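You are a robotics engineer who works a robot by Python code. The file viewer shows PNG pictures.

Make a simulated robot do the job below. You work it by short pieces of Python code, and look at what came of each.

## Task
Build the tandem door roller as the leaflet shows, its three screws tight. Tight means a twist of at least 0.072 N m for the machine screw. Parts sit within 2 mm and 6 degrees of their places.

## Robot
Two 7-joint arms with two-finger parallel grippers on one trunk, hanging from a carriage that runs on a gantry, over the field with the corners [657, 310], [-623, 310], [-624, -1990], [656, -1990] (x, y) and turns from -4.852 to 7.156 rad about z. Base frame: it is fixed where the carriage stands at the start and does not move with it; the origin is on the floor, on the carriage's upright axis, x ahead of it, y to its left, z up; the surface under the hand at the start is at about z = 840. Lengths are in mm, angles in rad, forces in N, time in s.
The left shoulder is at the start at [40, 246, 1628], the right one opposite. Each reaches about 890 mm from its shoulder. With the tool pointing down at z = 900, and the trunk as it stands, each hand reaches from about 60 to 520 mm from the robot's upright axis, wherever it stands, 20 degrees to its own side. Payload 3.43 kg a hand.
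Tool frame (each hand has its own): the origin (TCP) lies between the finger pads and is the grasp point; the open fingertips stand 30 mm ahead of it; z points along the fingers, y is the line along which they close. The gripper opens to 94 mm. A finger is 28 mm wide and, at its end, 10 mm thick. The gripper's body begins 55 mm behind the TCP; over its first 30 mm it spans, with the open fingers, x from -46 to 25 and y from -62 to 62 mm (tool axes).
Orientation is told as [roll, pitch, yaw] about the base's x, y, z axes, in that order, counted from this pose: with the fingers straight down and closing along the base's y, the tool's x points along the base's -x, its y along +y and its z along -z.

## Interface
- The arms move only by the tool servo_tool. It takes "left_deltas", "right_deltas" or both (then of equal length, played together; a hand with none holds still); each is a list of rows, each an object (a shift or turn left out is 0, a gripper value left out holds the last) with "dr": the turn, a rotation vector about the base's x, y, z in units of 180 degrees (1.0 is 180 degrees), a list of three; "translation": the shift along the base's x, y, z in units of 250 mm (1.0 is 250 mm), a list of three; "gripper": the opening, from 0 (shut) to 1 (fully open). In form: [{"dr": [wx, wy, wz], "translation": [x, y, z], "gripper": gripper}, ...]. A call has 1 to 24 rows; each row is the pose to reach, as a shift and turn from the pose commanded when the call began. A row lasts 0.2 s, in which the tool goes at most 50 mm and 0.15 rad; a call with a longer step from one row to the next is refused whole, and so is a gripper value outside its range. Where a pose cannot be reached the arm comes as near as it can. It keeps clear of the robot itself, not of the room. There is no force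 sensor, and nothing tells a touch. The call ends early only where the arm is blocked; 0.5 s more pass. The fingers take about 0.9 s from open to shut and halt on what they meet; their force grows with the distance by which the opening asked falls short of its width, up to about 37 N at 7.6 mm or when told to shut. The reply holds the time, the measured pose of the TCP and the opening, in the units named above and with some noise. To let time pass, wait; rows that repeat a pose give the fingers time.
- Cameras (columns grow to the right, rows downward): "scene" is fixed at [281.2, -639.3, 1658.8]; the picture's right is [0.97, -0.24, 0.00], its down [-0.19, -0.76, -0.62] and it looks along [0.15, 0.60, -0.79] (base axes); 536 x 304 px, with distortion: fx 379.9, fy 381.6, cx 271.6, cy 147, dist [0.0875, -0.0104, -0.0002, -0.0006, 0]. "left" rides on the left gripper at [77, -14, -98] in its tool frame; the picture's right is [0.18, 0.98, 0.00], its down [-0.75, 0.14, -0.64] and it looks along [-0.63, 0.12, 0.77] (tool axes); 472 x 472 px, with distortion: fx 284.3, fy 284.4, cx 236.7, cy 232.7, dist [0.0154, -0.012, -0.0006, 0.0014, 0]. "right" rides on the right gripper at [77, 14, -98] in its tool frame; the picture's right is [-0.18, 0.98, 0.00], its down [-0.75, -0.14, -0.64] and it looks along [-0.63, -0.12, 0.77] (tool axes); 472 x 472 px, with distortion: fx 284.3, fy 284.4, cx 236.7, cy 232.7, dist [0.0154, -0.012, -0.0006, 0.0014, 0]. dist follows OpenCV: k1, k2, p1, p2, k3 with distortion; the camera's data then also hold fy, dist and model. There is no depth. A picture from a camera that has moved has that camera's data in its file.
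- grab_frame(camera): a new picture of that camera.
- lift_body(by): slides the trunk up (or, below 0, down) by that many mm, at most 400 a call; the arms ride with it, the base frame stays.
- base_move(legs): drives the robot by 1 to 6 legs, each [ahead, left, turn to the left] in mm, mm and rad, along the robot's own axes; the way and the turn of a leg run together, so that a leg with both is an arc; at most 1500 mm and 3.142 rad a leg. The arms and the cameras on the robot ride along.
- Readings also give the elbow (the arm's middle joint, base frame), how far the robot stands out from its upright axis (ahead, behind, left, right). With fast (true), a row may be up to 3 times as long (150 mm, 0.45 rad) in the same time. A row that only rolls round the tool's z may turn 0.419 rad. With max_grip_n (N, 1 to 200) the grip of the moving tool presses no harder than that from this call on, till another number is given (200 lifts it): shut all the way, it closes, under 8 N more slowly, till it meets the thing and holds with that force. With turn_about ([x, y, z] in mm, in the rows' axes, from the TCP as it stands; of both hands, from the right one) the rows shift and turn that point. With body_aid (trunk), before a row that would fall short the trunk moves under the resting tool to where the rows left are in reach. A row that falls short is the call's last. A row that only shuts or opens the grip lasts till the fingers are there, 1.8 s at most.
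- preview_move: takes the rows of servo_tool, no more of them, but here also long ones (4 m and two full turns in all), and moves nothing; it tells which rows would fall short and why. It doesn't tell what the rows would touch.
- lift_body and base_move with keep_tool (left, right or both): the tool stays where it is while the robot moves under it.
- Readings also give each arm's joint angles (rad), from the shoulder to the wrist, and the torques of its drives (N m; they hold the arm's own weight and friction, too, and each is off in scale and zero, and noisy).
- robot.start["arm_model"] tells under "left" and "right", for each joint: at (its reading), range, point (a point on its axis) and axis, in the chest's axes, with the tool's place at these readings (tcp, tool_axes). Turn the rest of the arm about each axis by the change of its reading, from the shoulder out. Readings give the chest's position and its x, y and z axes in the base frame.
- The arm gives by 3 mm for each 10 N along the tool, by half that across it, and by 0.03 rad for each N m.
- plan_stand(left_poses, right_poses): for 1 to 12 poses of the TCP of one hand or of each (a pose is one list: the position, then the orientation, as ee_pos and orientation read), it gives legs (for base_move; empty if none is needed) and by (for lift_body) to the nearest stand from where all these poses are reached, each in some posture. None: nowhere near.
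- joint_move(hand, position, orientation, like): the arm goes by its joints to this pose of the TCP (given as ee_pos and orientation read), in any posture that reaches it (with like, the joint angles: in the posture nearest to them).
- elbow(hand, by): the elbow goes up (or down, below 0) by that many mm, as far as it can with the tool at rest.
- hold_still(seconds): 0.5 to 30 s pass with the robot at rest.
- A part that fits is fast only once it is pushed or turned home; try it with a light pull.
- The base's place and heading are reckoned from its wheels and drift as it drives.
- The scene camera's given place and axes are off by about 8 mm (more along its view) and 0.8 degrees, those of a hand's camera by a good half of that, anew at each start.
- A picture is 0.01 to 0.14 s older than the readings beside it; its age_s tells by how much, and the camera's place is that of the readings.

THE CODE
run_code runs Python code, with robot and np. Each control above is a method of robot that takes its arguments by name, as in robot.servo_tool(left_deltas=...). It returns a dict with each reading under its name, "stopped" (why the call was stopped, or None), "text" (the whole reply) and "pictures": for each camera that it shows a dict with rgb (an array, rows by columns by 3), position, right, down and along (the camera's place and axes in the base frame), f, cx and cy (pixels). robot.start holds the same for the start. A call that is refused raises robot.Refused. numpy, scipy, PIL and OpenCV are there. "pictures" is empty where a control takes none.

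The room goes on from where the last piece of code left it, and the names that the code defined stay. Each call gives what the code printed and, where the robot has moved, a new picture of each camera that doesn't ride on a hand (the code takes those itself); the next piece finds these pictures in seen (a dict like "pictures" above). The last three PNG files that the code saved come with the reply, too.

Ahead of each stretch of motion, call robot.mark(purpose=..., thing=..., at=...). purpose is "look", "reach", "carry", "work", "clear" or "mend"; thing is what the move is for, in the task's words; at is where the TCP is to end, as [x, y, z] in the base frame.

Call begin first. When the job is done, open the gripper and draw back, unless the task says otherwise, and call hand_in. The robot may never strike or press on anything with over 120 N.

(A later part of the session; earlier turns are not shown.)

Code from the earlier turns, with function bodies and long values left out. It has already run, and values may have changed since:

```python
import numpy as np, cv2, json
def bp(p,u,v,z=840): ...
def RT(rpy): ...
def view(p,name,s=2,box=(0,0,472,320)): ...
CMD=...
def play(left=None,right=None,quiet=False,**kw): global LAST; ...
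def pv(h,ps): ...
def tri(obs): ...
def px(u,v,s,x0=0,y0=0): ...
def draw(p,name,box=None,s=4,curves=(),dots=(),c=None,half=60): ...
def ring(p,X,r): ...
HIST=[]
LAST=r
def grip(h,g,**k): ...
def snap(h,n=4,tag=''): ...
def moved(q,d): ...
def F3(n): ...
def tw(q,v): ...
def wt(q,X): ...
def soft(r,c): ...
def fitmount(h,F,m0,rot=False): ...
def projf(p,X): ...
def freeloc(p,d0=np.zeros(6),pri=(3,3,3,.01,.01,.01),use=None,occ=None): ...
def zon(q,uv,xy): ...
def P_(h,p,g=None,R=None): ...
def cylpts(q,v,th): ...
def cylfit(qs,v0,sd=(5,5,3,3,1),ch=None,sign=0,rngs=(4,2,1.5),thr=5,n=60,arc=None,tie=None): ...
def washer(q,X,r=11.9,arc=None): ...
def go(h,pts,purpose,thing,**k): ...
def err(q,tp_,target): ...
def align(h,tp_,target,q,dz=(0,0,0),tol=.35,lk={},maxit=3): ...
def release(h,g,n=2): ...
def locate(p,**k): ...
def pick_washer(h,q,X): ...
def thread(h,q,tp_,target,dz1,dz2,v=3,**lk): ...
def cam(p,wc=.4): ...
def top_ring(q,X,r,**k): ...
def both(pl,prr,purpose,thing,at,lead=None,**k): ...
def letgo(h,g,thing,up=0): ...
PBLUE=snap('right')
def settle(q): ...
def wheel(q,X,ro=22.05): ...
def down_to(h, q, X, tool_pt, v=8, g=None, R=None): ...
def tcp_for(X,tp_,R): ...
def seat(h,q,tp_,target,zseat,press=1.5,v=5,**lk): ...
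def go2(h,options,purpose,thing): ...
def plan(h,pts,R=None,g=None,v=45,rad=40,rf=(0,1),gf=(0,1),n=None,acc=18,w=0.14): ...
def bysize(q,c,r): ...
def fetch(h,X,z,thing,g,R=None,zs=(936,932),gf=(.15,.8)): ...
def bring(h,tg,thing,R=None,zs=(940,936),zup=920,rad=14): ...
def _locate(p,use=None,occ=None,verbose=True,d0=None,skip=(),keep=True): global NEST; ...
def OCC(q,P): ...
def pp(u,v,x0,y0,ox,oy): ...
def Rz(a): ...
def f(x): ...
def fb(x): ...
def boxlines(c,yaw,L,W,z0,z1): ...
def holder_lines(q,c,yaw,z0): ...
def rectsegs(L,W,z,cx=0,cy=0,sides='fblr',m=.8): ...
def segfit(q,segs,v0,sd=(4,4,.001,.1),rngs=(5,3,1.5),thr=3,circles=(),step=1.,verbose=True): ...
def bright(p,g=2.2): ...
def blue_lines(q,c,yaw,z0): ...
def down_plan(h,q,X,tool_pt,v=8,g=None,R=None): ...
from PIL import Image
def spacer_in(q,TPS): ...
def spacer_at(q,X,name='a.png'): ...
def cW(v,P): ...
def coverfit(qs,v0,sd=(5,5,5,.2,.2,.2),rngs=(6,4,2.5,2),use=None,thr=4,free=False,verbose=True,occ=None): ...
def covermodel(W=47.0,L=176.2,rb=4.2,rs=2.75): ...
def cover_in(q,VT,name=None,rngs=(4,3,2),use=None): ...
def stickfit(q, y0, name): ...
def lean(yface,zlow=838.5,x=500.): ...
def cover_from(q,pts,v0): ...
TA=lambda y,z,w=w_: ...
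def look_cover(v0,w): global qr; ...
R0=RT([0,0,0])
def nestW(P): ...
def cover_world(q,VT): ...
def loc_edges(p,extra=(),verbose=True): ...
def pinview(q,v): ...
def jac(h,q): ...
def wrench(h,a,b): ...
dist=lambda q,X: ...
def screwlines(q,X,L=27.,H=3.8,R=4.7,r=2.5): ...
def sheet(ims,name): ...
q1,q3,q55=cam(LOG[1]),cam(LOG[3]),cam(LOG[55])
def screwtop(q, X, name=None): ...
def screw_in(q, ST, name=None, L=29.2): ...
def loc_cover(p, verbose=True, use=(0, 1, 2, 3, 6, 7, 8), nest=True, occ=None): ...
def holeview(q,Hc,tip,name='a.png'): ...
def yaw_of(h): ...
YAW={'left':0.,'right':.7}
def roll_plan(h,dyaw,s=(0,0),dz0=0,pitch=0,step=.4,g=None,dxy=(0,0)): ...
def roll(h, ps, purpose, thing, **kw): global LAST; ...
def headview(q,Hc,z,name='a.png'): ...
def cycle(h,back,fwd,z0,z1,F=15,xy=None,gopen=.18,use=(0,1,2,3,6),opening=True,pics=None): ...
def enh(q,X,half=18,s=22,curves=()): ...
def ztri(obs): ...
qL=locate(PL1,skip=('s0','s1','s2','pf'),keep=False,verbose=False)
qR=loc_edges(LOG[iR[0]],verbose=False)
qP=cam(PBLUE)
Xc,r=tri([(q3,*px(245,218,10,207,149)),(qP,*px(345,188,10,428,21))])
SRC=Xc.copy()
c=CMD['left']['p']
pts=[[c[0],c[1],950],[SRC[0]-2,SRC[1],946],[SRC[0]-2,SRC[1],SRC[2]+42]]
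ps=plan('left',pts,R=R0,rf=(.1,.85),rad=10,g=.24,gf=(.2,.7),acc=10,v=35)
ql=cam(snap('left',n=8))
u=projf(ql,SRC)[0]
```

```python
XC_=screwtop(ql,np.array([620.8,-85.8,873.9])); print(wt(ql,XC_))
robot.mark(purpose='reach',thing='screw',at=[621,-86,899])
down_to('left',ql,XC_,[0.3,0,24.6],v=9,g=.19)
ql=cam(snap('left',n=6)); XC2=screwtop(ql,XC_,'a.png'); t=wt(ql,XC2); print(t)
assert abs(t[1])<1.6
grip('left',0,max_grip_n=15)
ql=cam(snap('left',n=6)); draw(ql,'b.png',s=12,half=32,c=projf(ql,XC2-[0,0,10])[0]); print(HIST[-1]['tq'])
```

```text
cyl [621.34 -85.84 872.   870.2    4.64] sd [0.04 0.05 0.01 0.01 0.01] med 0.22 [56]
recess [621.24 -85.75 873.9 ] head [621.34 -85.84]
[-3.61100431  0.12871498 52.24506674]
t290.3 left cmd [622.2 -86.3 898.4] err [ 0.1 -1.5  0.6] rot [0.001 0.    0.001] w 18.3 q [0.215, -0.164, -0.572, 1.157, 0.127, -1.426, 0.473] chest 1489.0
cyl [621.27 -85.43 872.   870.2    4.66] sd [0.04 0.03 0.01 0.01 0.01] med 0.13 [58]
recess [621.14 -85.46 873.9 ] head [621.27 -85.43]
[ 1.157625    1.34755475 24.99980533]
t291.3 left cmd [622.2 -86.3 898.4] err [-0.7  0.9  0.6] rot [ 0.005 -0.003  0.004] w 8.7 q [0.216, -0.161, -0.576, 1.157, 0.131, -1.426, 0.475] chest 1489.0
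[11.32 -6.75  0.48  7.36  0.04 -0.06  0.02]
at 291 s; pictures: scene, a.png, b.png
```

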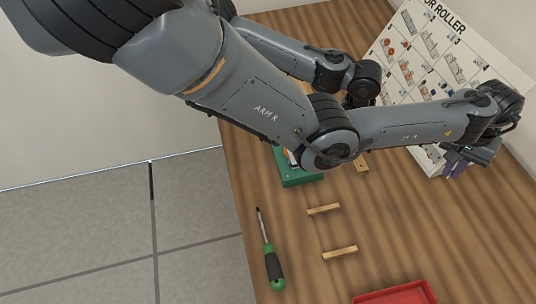

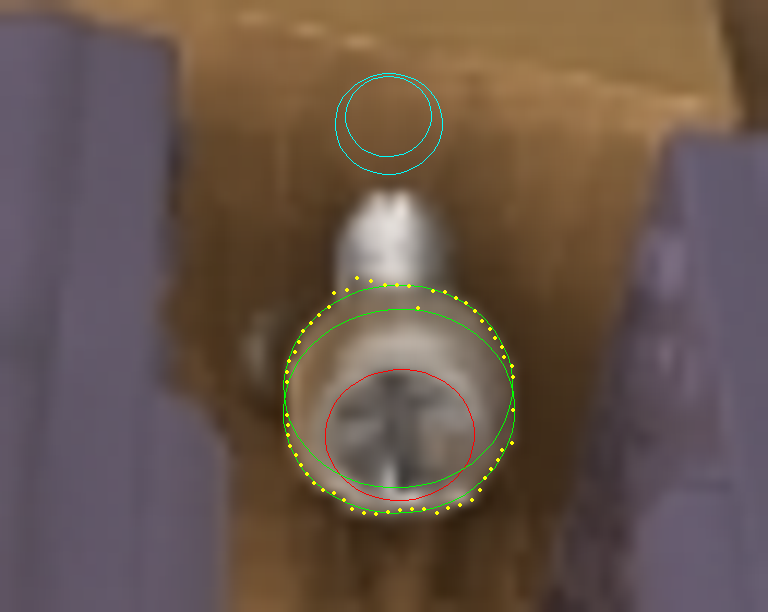

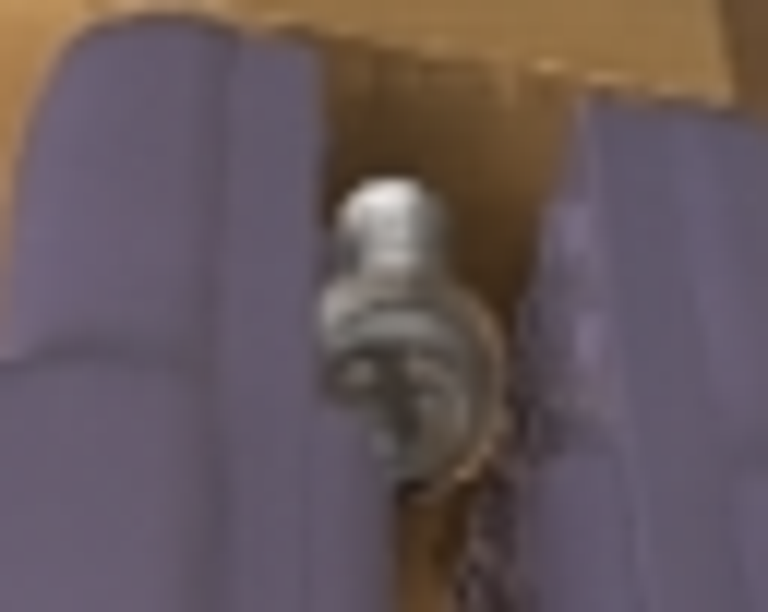

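```python
c0=CMD['left']['p']; qa=ql
robot.mark(purpose='carry',thing='screw',at=[float(x) for x in c0+[0,1.2,25]])
play(left=[P_('left',c0+[0,1.2,.8]),P_('left',c0+[0,1.2,2.4]),P_('left',c0+[0,1.2,4])])
ql=cam(snap('left',n=6),wc=0); print(HIST[-1]['tq'])
box=(208,140,272,200)
sheet([draw(qa,None,s=12,box=box),draw(ql,None,s=12,box=box)],'a.png'); view(ql,'b.png',s=3)
```

```text
t292.4 left cmd [622.2 -85.1 902.4] err [-1.  -0.1 -1.9] rot [-0.001  0.002  0.002] w 8.6 q [0.213, -0.162, -0.569, 1.169, 0.127, -1.435, 0.471] chest 1489.0
[ 1.271e+01 -6.560e+00 -1.000e-02  7.840e+00  2.000e-02  4.000e-02
  7.000e-02]
at 292 s; pictures: scene, a.png, b.png
```

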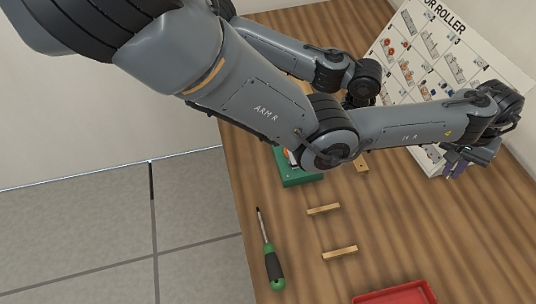

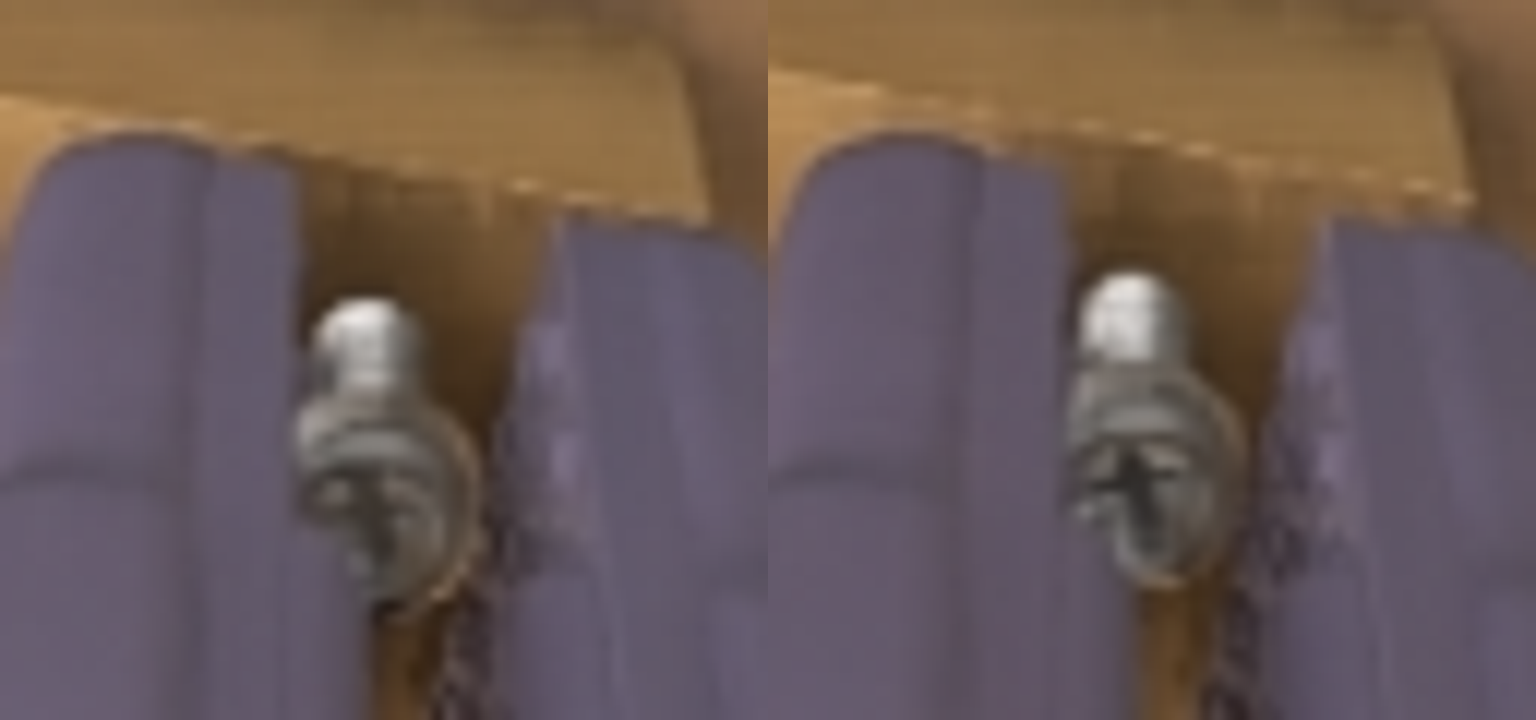

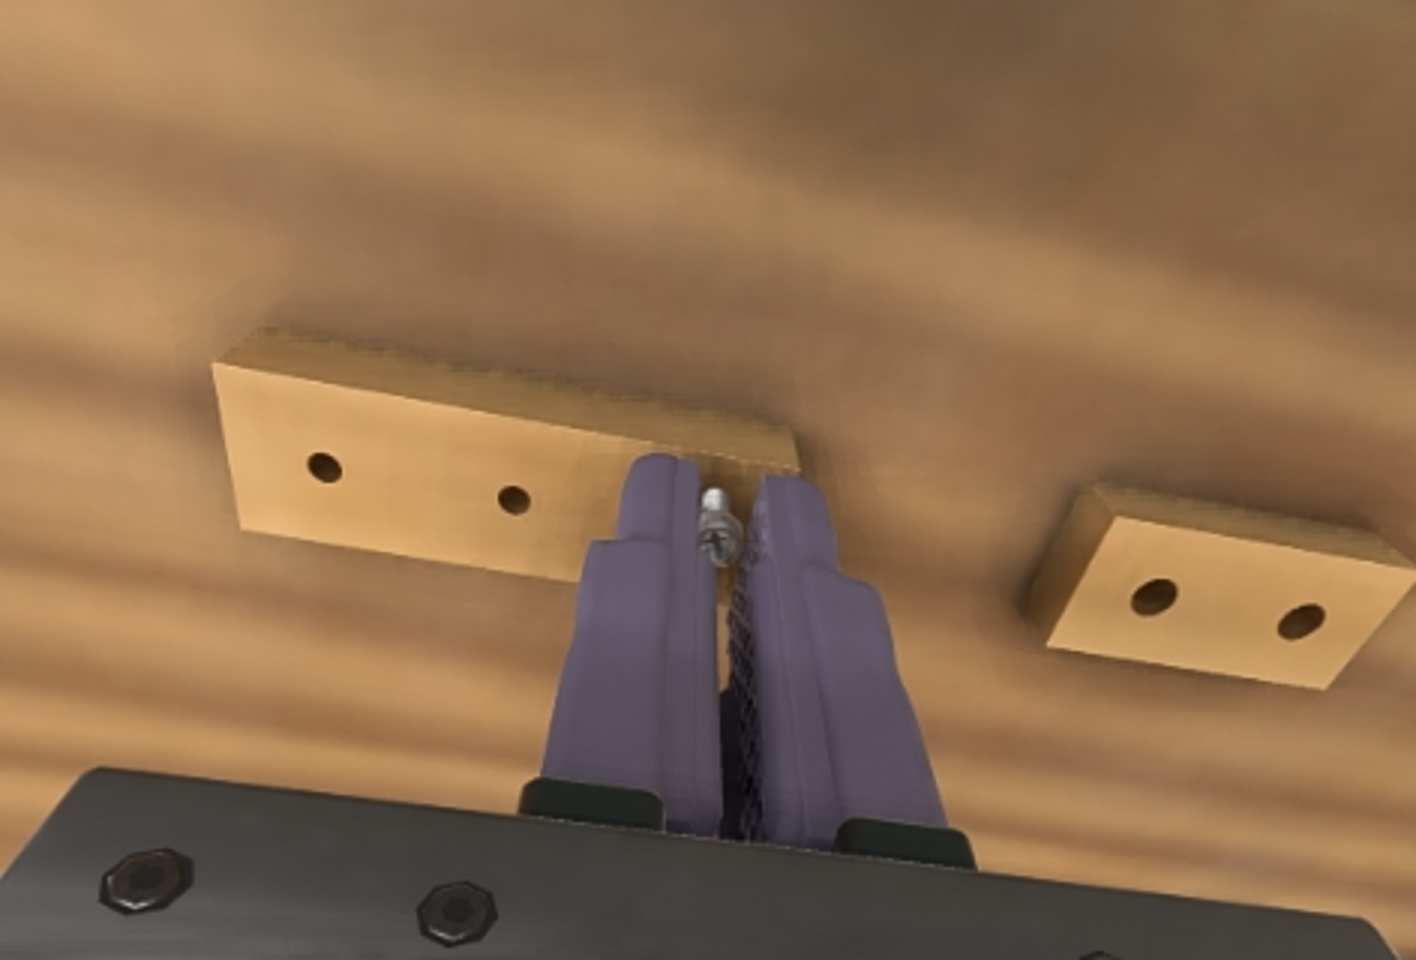

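```python
c0=CMD['left']['p']; tg=np.array([621.9,-85.1,892.8])
robot.mark(purpose='reach',thing='screw',at=[float(x) for x in tg])
play(left=[P_('left',c0+[0,0,-1.5],.15),P_('left',c0+[0,0,-1.5],.15),P_('left',(c0+tg)/2,.15),P_('left',tg,.15)],quiet=True)
ql=cam(snap('left',n=6),wc=0); qo=ql
def rackscrew(q,name=None):
    X=screwtop(q,np.array([621.3,-85.6,874.3]),name); return X
print(wt(ql,rackscrew(ql)))
grip('left',0,max_grip_n=200); print(HIST[-1]['tq'])
qa=cam(snap('left',n=6),wc=0)
ps=roll_plan('left',.8,s=(.6,0),pitch=5*2*np.pi/.8,step=.16)
roll('left',ps,'carry','screw')
ql=cam(snap('left',n=6),wc=0)
box=(208,140,272,210)
sheet([draw(q_,None,s=9,box=box) for q_ in (qo,qa,ql)],'a.png'); view(ql,'b.png',s=3)
```

```text
cyl [618.29 -84.02 872.4  870.6    4.65] sd [0.07 0.08 0.01 0.01 0.01] med 0.3 [27]
recess [618.09 -85.82 874.3 ] head [618.29 -84.02]
[ 3.76894692  1.73971267 18.86718002]
t294.4 left cmd [621.9 -85.1 892.8] err [-0.4 -0.9  1.1] rot [-0.001  0.002  0.002] w 7.9 q [0.216, -0.168, -0.565, 1.138, 0.126, -1.41, 0.471] chest 1489.0
[10.95 -5.45  1.14  6.6   0.08 -0.07 -0.02]
t295.9 yaw 0.80 cmd [621.7 -84.7 897.8] err [-0.7 -2.2  2.1] rot [-0.008 -0.002 -0.005] w 7.9 q [0.213, -0.164, -0.565, 1.159, 0.113, -1.421, 1.274] tq [10.44, -3.24, 1.88, 5.58, 0.65, -0.81, 0.12]
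["left joints allow a turn about the tool's z of: [6.283, 0.0]"]
at 296 s; pictures: scene, a.png, b.png
```

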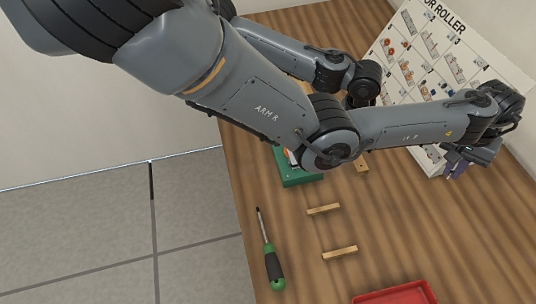

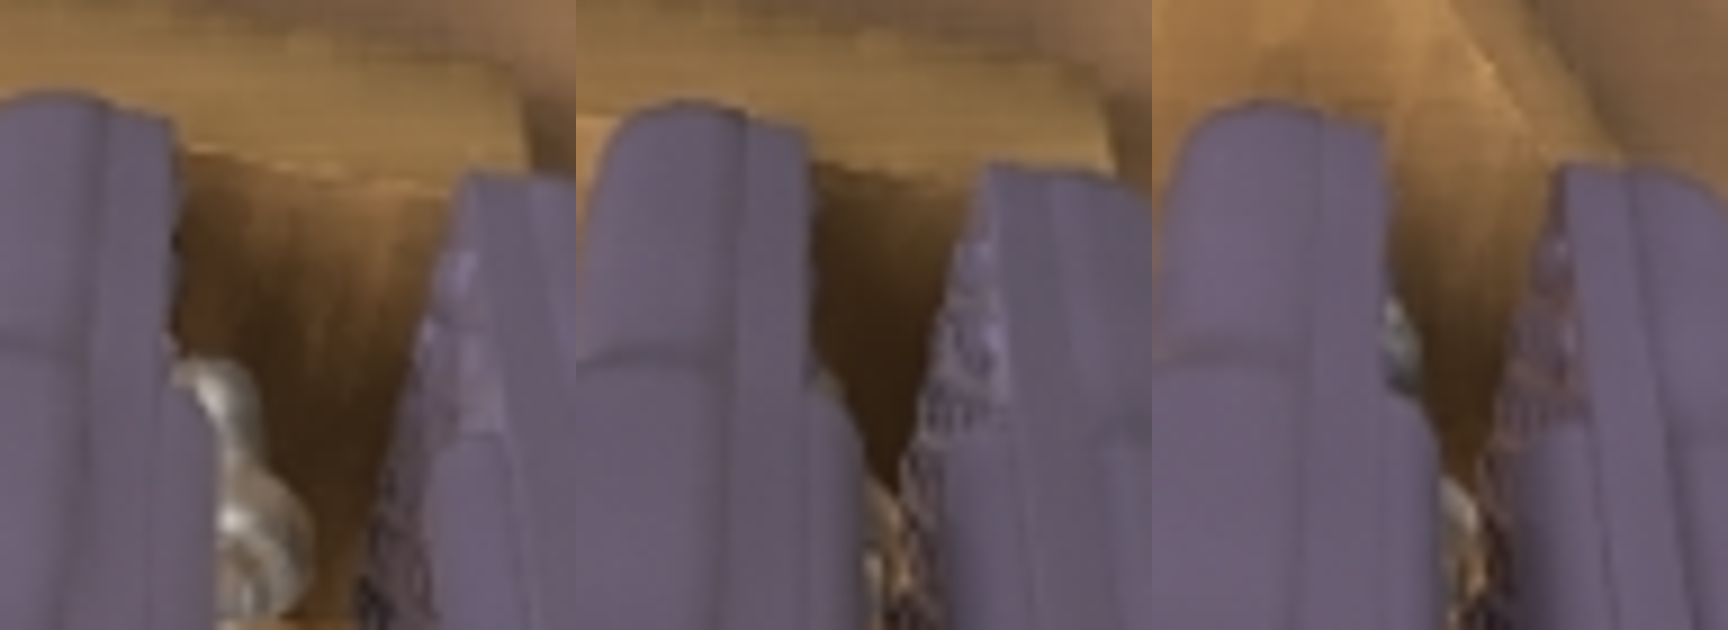

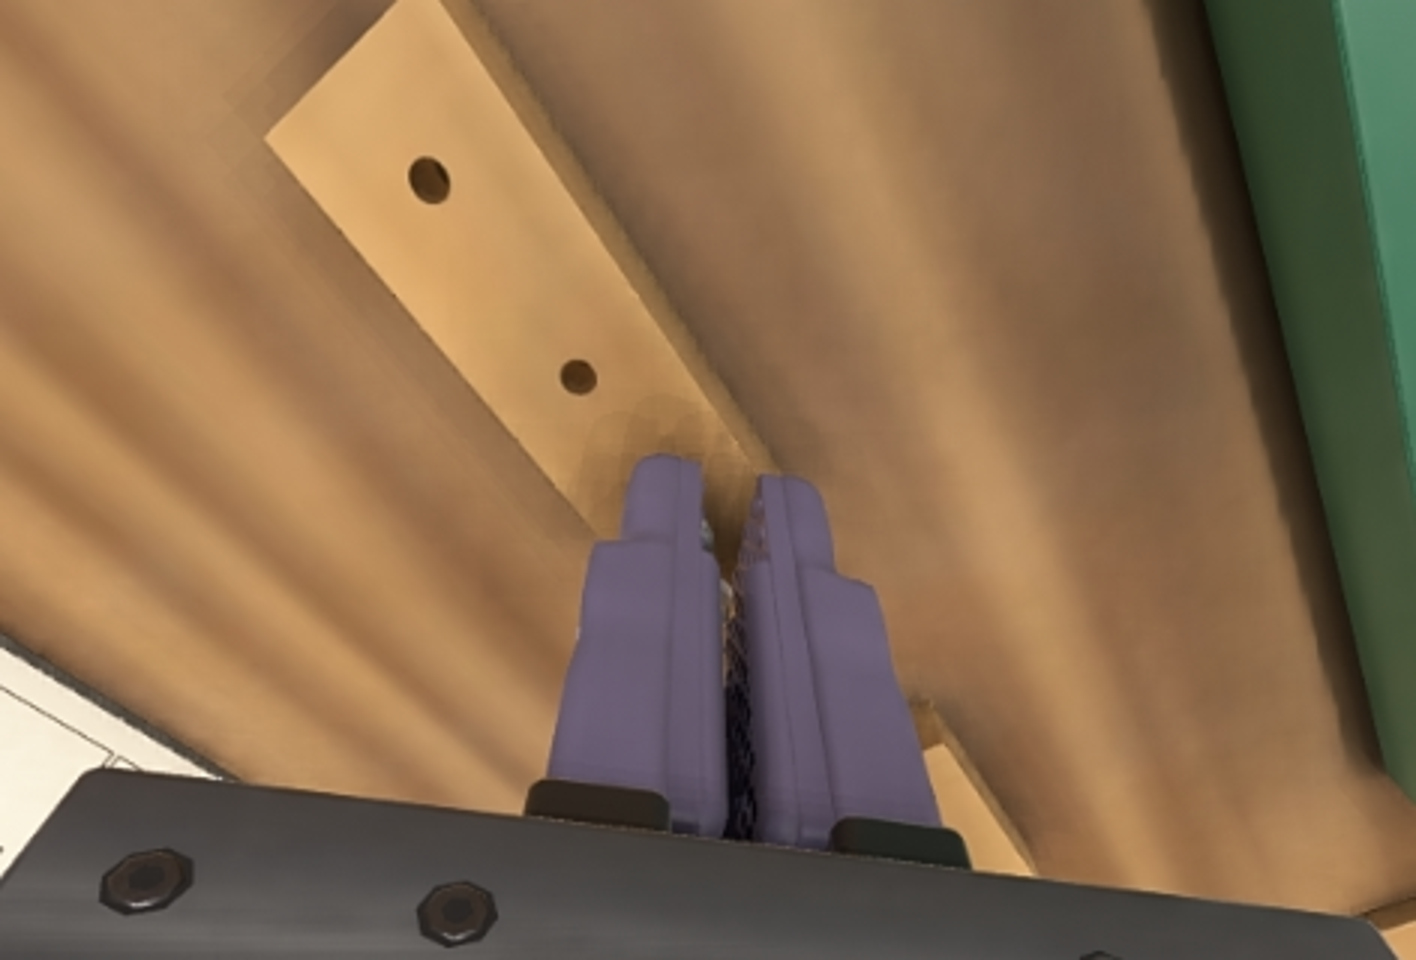

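```python
ps=roll_plan('left',-.8,s=(.6,0),pitch=-7*2*np.pi/.8,step=.16,dxy=(-.3,-1.2))
print(ps[-1]['p'])
roll('left',ps,'carry','screw')
ql=cam(snap('left',n=6),wc=0)
draw(ql,'a.png',s=12,box=box); view(ql,'b.png',s=3)
```

```text
[621.6 -86.3 904.8]
t297.4 yaw 0.00 cmd [621.6 -86.3 904.8] err [ 1.4 -1.   0.4] rot [0.003 0.001 0.003] w 8.0 q [0.25, -0.119, -0.567, 1.168, -0.253, -1.438, 0.838] tq [11.42, -5.68, 1.0, 6.67, -0.01, -0.02, 0.01]
["left joints allow a turn about the tool's z of: [6.109, -0.698]"]
at 297 s; pictures: scene, a.png, b.png
```

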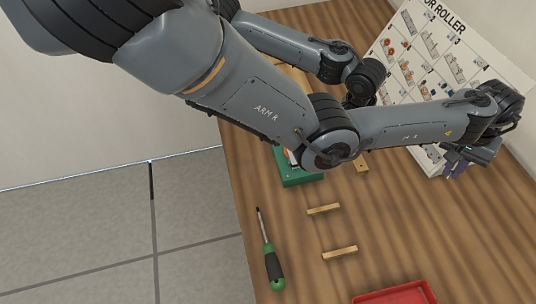

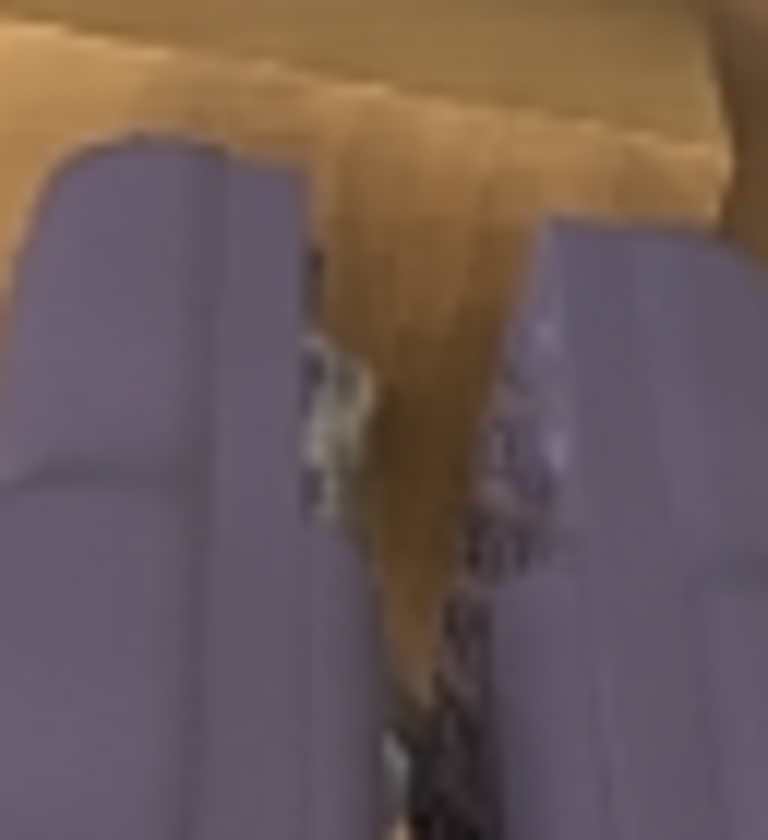

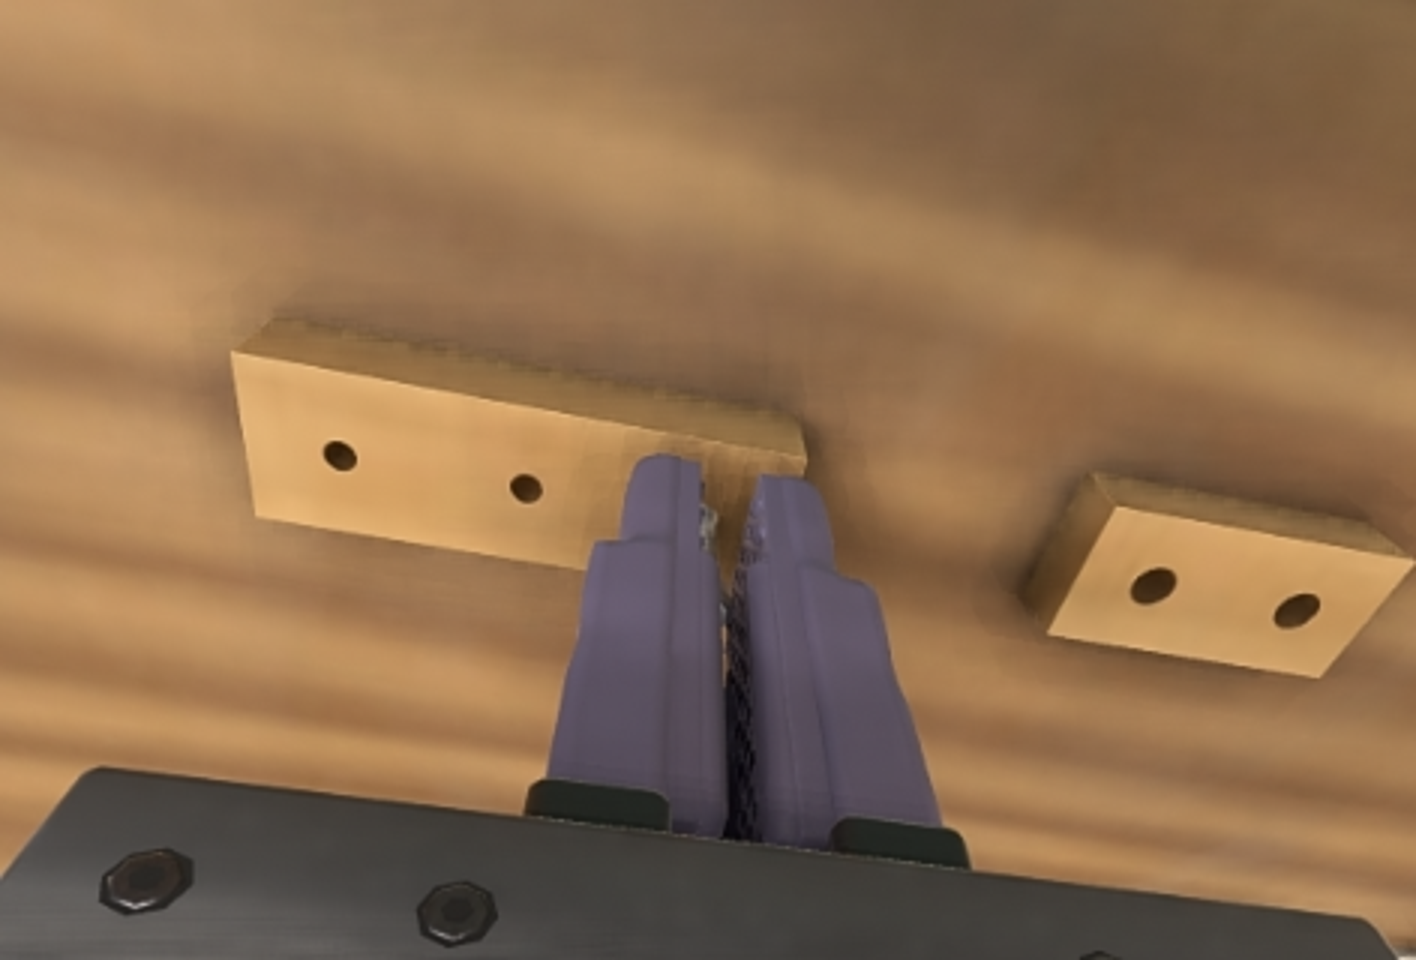

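```python
ql=cam(snap('left',n=12),wc=0)
for z in (858.5,861,864): X=bp(ql,*px(322,400,12,208,140),z); print('foot',X.round(1),wt(ql,X).round(1))
for z in (884,887,890): X=bp(ql,*px(365,770,12,208,140),z); print('head',X.round(1),wt(ql,X).round(1))
draw(bright(ql,1.6),'a.png',s=14,box=(215,150,265,220),curves=[(ring(ql,[627.6,-88.6,858.4],2.8),'red'),(ring(ql,[621.2,-85.8,858.4],2.5),'cyan')])
s=robot.grab_frame(camera='scene')['pictures']['scene']
Image.fromarray(s['rgb'][90:190,310:410]).resize((1000,1000),Image.BICUBIC).save('c.png')
```

```text
foot [626.9 -87.9 858.5] [-4.1 -0.9 46.2]
foot [625.6 -88.1 861. ] [-2.8 -1.1 43.7]
foot [624.1 -88.5 864. ] [-1.3 -1.4 40.7]
head [629.8 -85.7 884. ] [-6.9  1.4 20.7]
head [627.8 -86.1 887. ] [-5.   1.  17.7]
head [625.8 -86.5 890. ] [-3.   0.6 14.7]
at 297 s; pictures: a.png, c.png
```

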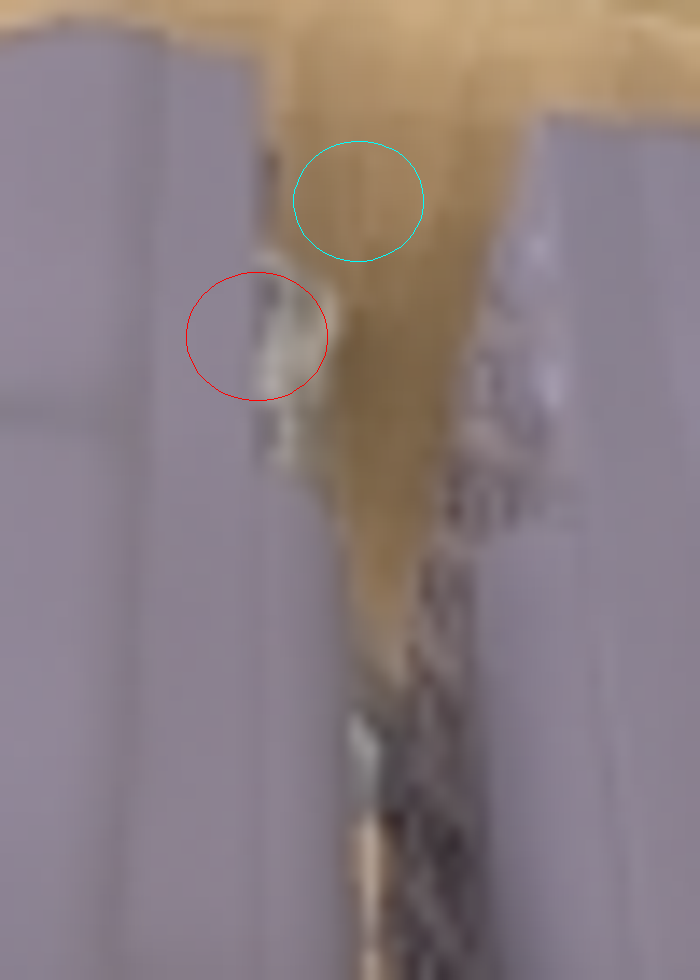

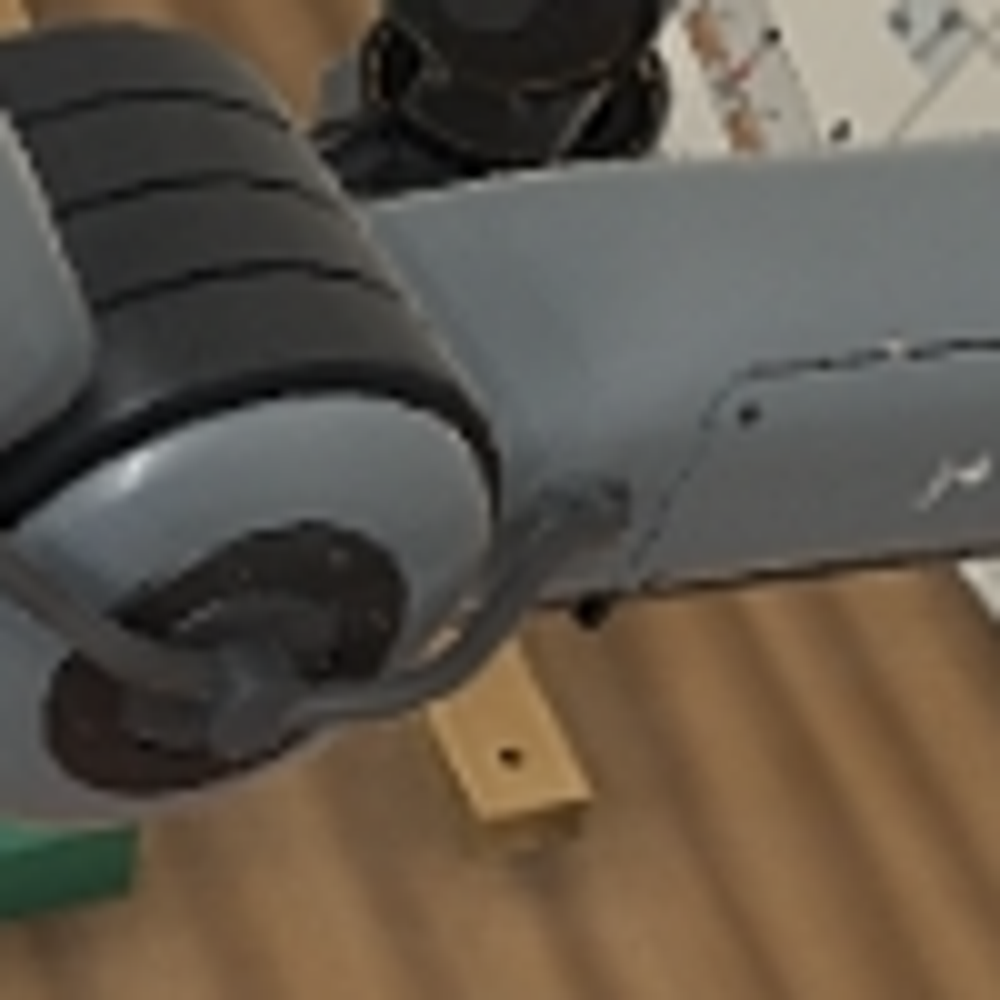

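```python
c0=CMD['left']['p']
robot.mark(purpose='mend',thing='screw',at=[622,-87.3,898])
play(left=plan('left',[c0+[.5,-.9,-1.5],c0+[.5,-.9,-6.5]],v=2.5,rad=.5),max_grip_n=12); print(HIST[-1]['tq'])
ql=cam(snap('left',n=8),wc=0)
draw(bright(ql,1.6),'a.png',s=14,box=(215,150,265,220),curves=[(ring(ql,[627.6,-88.6,858.4],2.8),'red')])
```

```text
t298.5 left cmd [622.1 -87.2 898.3] err [-0.5 -0.2  0.2] rot [ 0.003 -0.001  0.003] w 8.4 q [0.257, -0.12, -0.574, 1.143, -0.248, -1.419, 0.838] chest 1489.9
[ 1.185e+01 -5.010e+00  9.400e-01  6.990e+00  1.700e-01  3.000e-02
  1.000e-02]
at 299 s; pictures: scene, a.png
```

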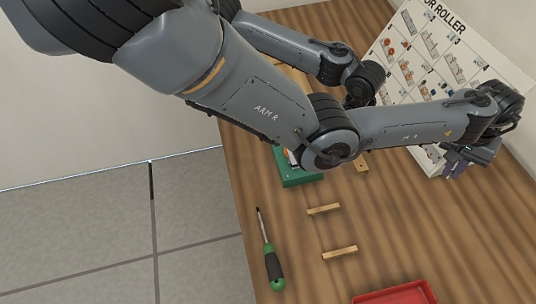

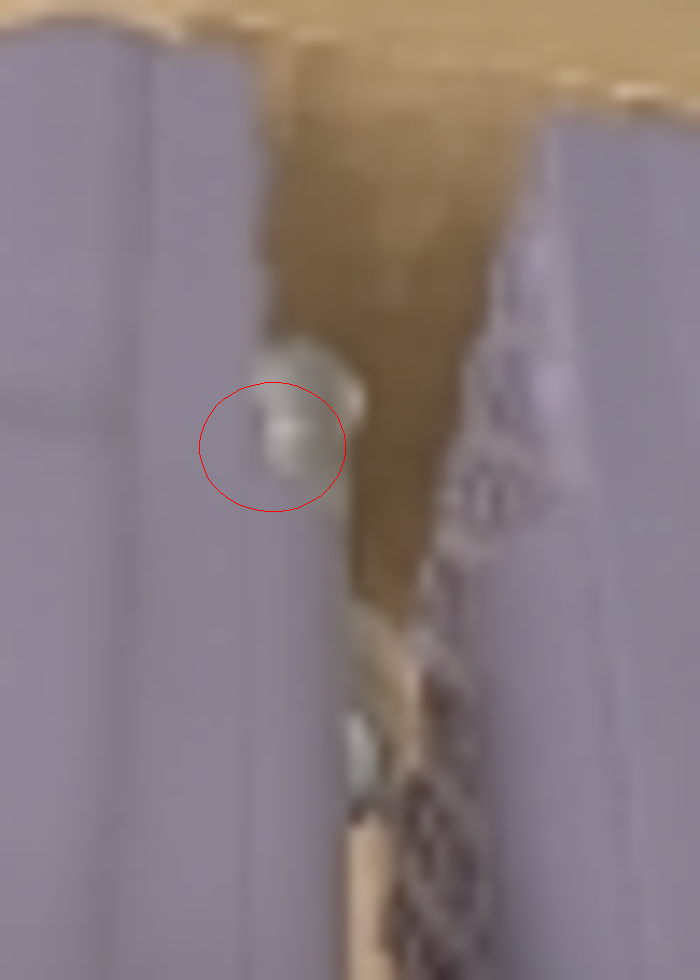

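```python
c0=CMD['left']['p']
robot.mark(purpose='reach',thing='screw',at=[628,-87.8,899])
play(left=[P_('left',c0,.19)],quiet=True)
play(left=plan('left',[[627.8,-87.6,899]],v=4))
ql=cam(snap('left',n=8)); XC3=screwtop(ql,np.array([627,-87.7,873.9]),'a.png'); print(wt(ql,XC3)); view(ql,'b.png',s=3)
```

```text
t300.2 left cmd [627.8 -87.6 899. ] err [-0.7 -0.4  0.8] rot [ 0.003 -0.001  0.003] w 18.4 q [0.271, -0.126, -0.567, 1.124, -0.25, -1.415, 0.833] chest 1489.9
cyl [626.01 -88.62 872.   870.2    4.65] sd [0.03 0.03 0.01 0.01 0.01] med 0.13 [53]
recess [625.83 -88.63 873.9 ] head [626.01 -88.62]
[ 1.70877672 -0.9260395  25.38519351]
at 300 s; pictures: scene, a.png, b.png
```

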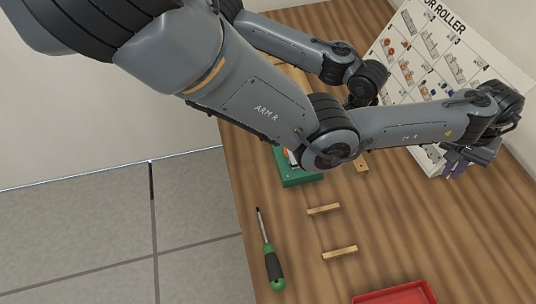

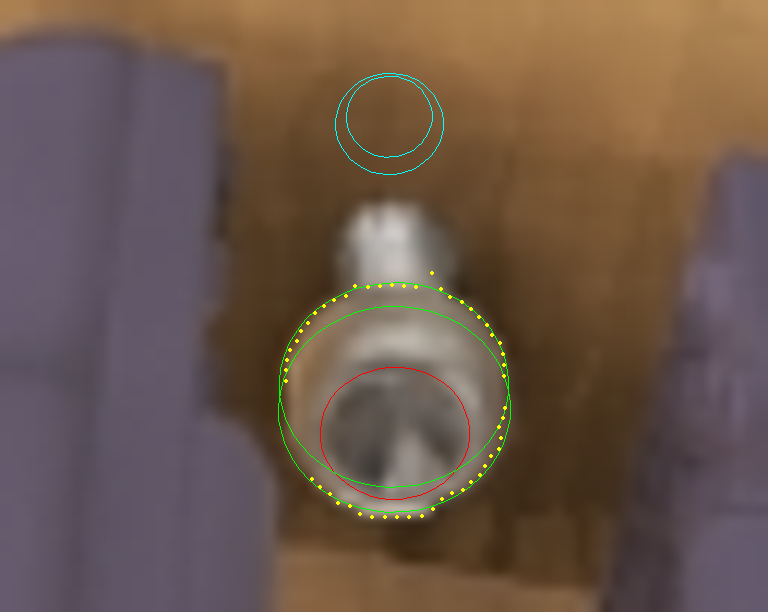

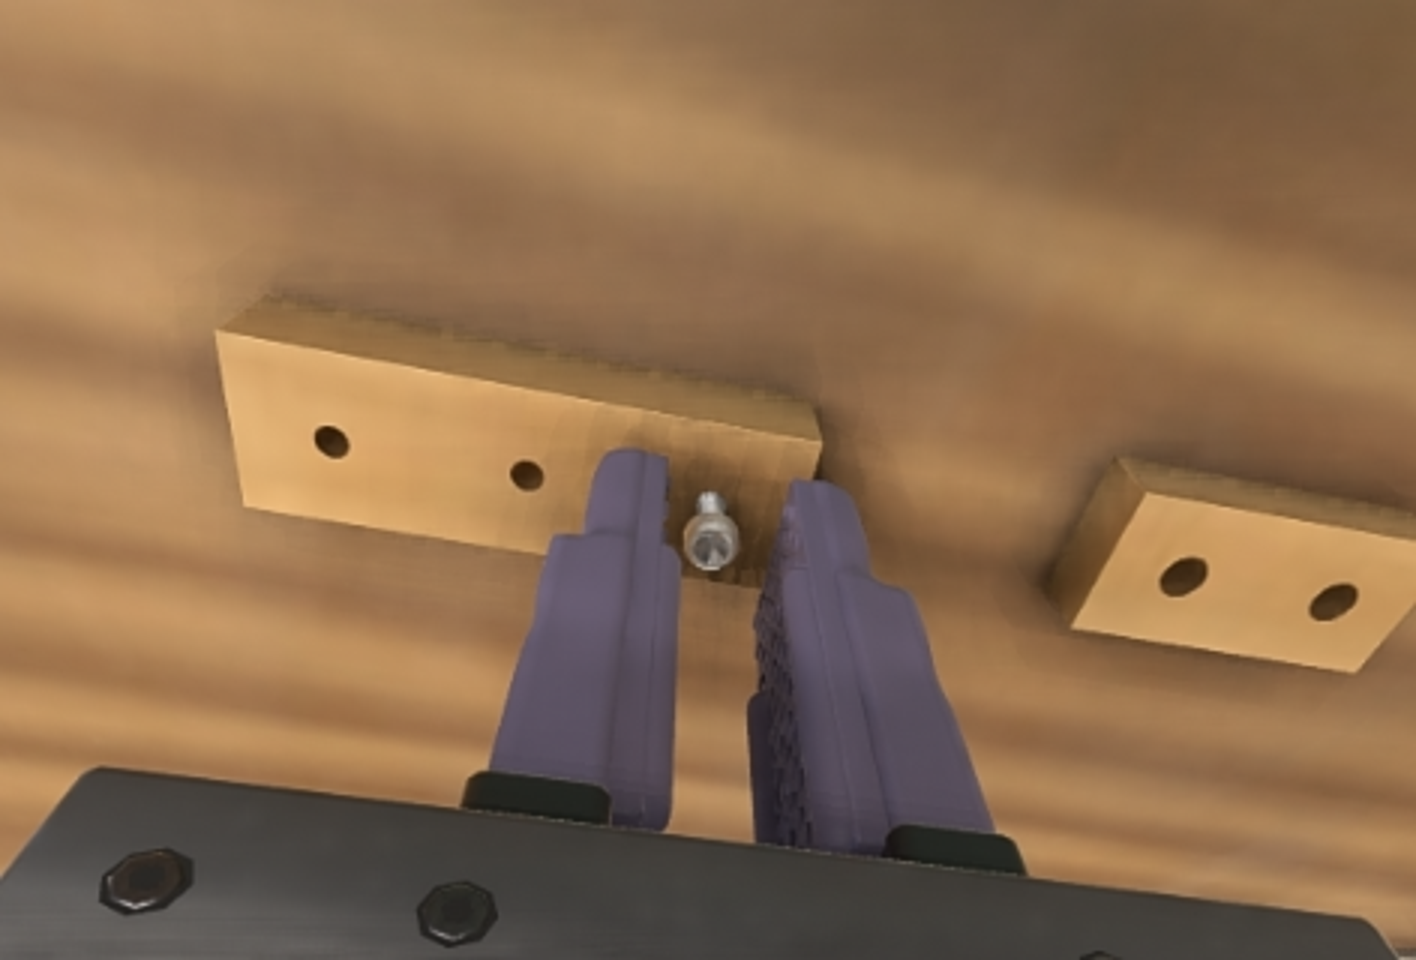

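```python
c=CMD['left']['p']+[-.6,-.8,-.9]
play(left=[P_('left',c),P_('left',c,0)],max_grip_n=15)
go('left',[c+[0,0,22]],'carry','screw',v=7)
ql=cam(snap('left',n=8)); a,b=screw_in(ql,(np.array([.8,0,25.2]),np.array([.8,0,54.4])),'a.png'); STC=b
R2=RT([0,0,2.4]); A0=np.array([462.6,-41.0,893.6])
c=CMD['left']['p']; tg=tcp_for([A0[0]-1.4,A0[1]+.4,900.5],STC,R2)
for rf in ((.15,.95),(.3,.95)):
    ps=plan('left',[[c[0]-15,c[1]+4,960],[tg[0]+15,tg[1]-3,960],tg],R=R2,rf=rf,rad=20,v=35); print(len(ps),pv('left',ps))
```

```text
t301.5 left cmd [627.2 -88.4 898.1] err [ 0.1 -0.3  0. ] rot [ 0.003 -0.001  0.003] w 8.0 q [0.272, -0.127, -0.571, 1.119, -0.246, -1.41, 0.833] chest 1489.9
t302.8 left cmd [627.2 -88.4 920.1] err [-0.4  0.5  0.1] rot [0.003 0.001 0.003] w 7.9 q [0.253, -0.127, -0.552, 1.199, -0.257, -1.478, 0.829] chest 1489.9
screw top in tool [ 1.63 -0.19 25.2 ] tip [ 0.73  0.14 54.4 ] n 17 16 rms 0.06 0.04
21 every row is in reach
22 every row is in reach
at 303 s; pictures: scene, a.png
```

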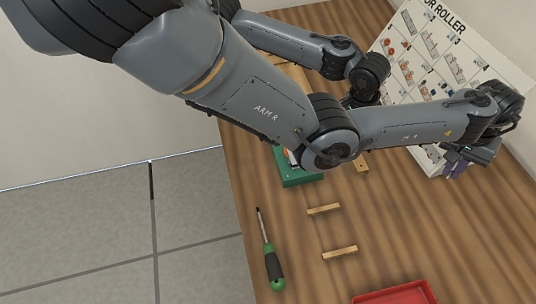

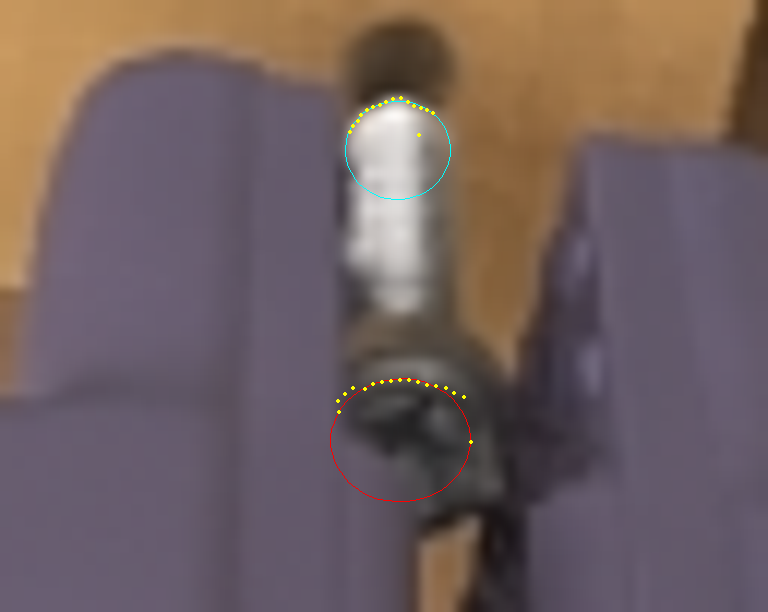

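```python
go('left',[[c[0]-15,c[1]+4,960],[tg[0]+15,tg[1]-3,960],tg],'carry','screw',R=R2,rf=(.15,.95),rad=20,v=35); YAW['left']=2.4
print([l for l in LAST['text'].split('\n') if 'allow' in l])
p=snap('left',n=8); q=locate(p,skip=('s0','s1','s2'))
v_,D=coverfit([q],np.r_[476.05,-41.3,893.6,0,0,-.011],sd=(2,2,.3,.004,.006,.02),rngs=(4,3,2),use=[0,1,2,3,6,7])
Hh=cW(v_,np.array([[10.53,74.2,0],[-13.47,0,0],[10.53,-74.2,0]])); print(Hh.round(2))
a,b=screw_in(q,(np.array([.8,0,25.2]),STC)); print('tip',tw(q,b).round(2))
holeview(q,Hh[1],b); draw(q,'b.png',s=3,dots=[(e[2],'red') for e in q['E']]+[(D[0][2],'blue')])
```

```text
t307.4 left cmd [460.8 -40.  954.9] err [ 0.   1.  -0.4] rot [-0.001  0.006 -0.002] w 7.9 q [-0.038, 0.185, -1.002, 1.81, 0.864, -1.669, 2.553] chest 1489.4
["left joints allow a turn about the tool's z of: [6.283, -0.698]"]
loc T [462.05 -40.79 955.  ] T-cmd [ 1.29 -0.78  0.1 ] rpy [ 0.0063 -0.0049  2.3999] med 0.09 n 152 sd [0.11 0.29 0.06] nest [ 0.216 -0.665  0.001] r1 r2 r3 pf ff fl fr 
cover [475.95 -41.29 893.6 ] rpy [ 0.0008 -0.0054 -0.0099] dims [ 47.   176.2    4.2    2.88] sd [0.023 0.048 0.069 0.001 0.002 0.   ] med 0.07 [149]
[[ 487.22   32.8   893.71]
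 [ 462.48  -41.16  893.53]
 [ 485.74 -115.59  893.6 ]]
screw top in tool [-0.17 -0.41 25.2 ] tip [ 0.86 -0.15 54.4 ] n 21 19 rms 0.16 0.12
tip [462.36 -41.33 900.6 ]
at 307 s; pictures: scene, a.png, b.png
```

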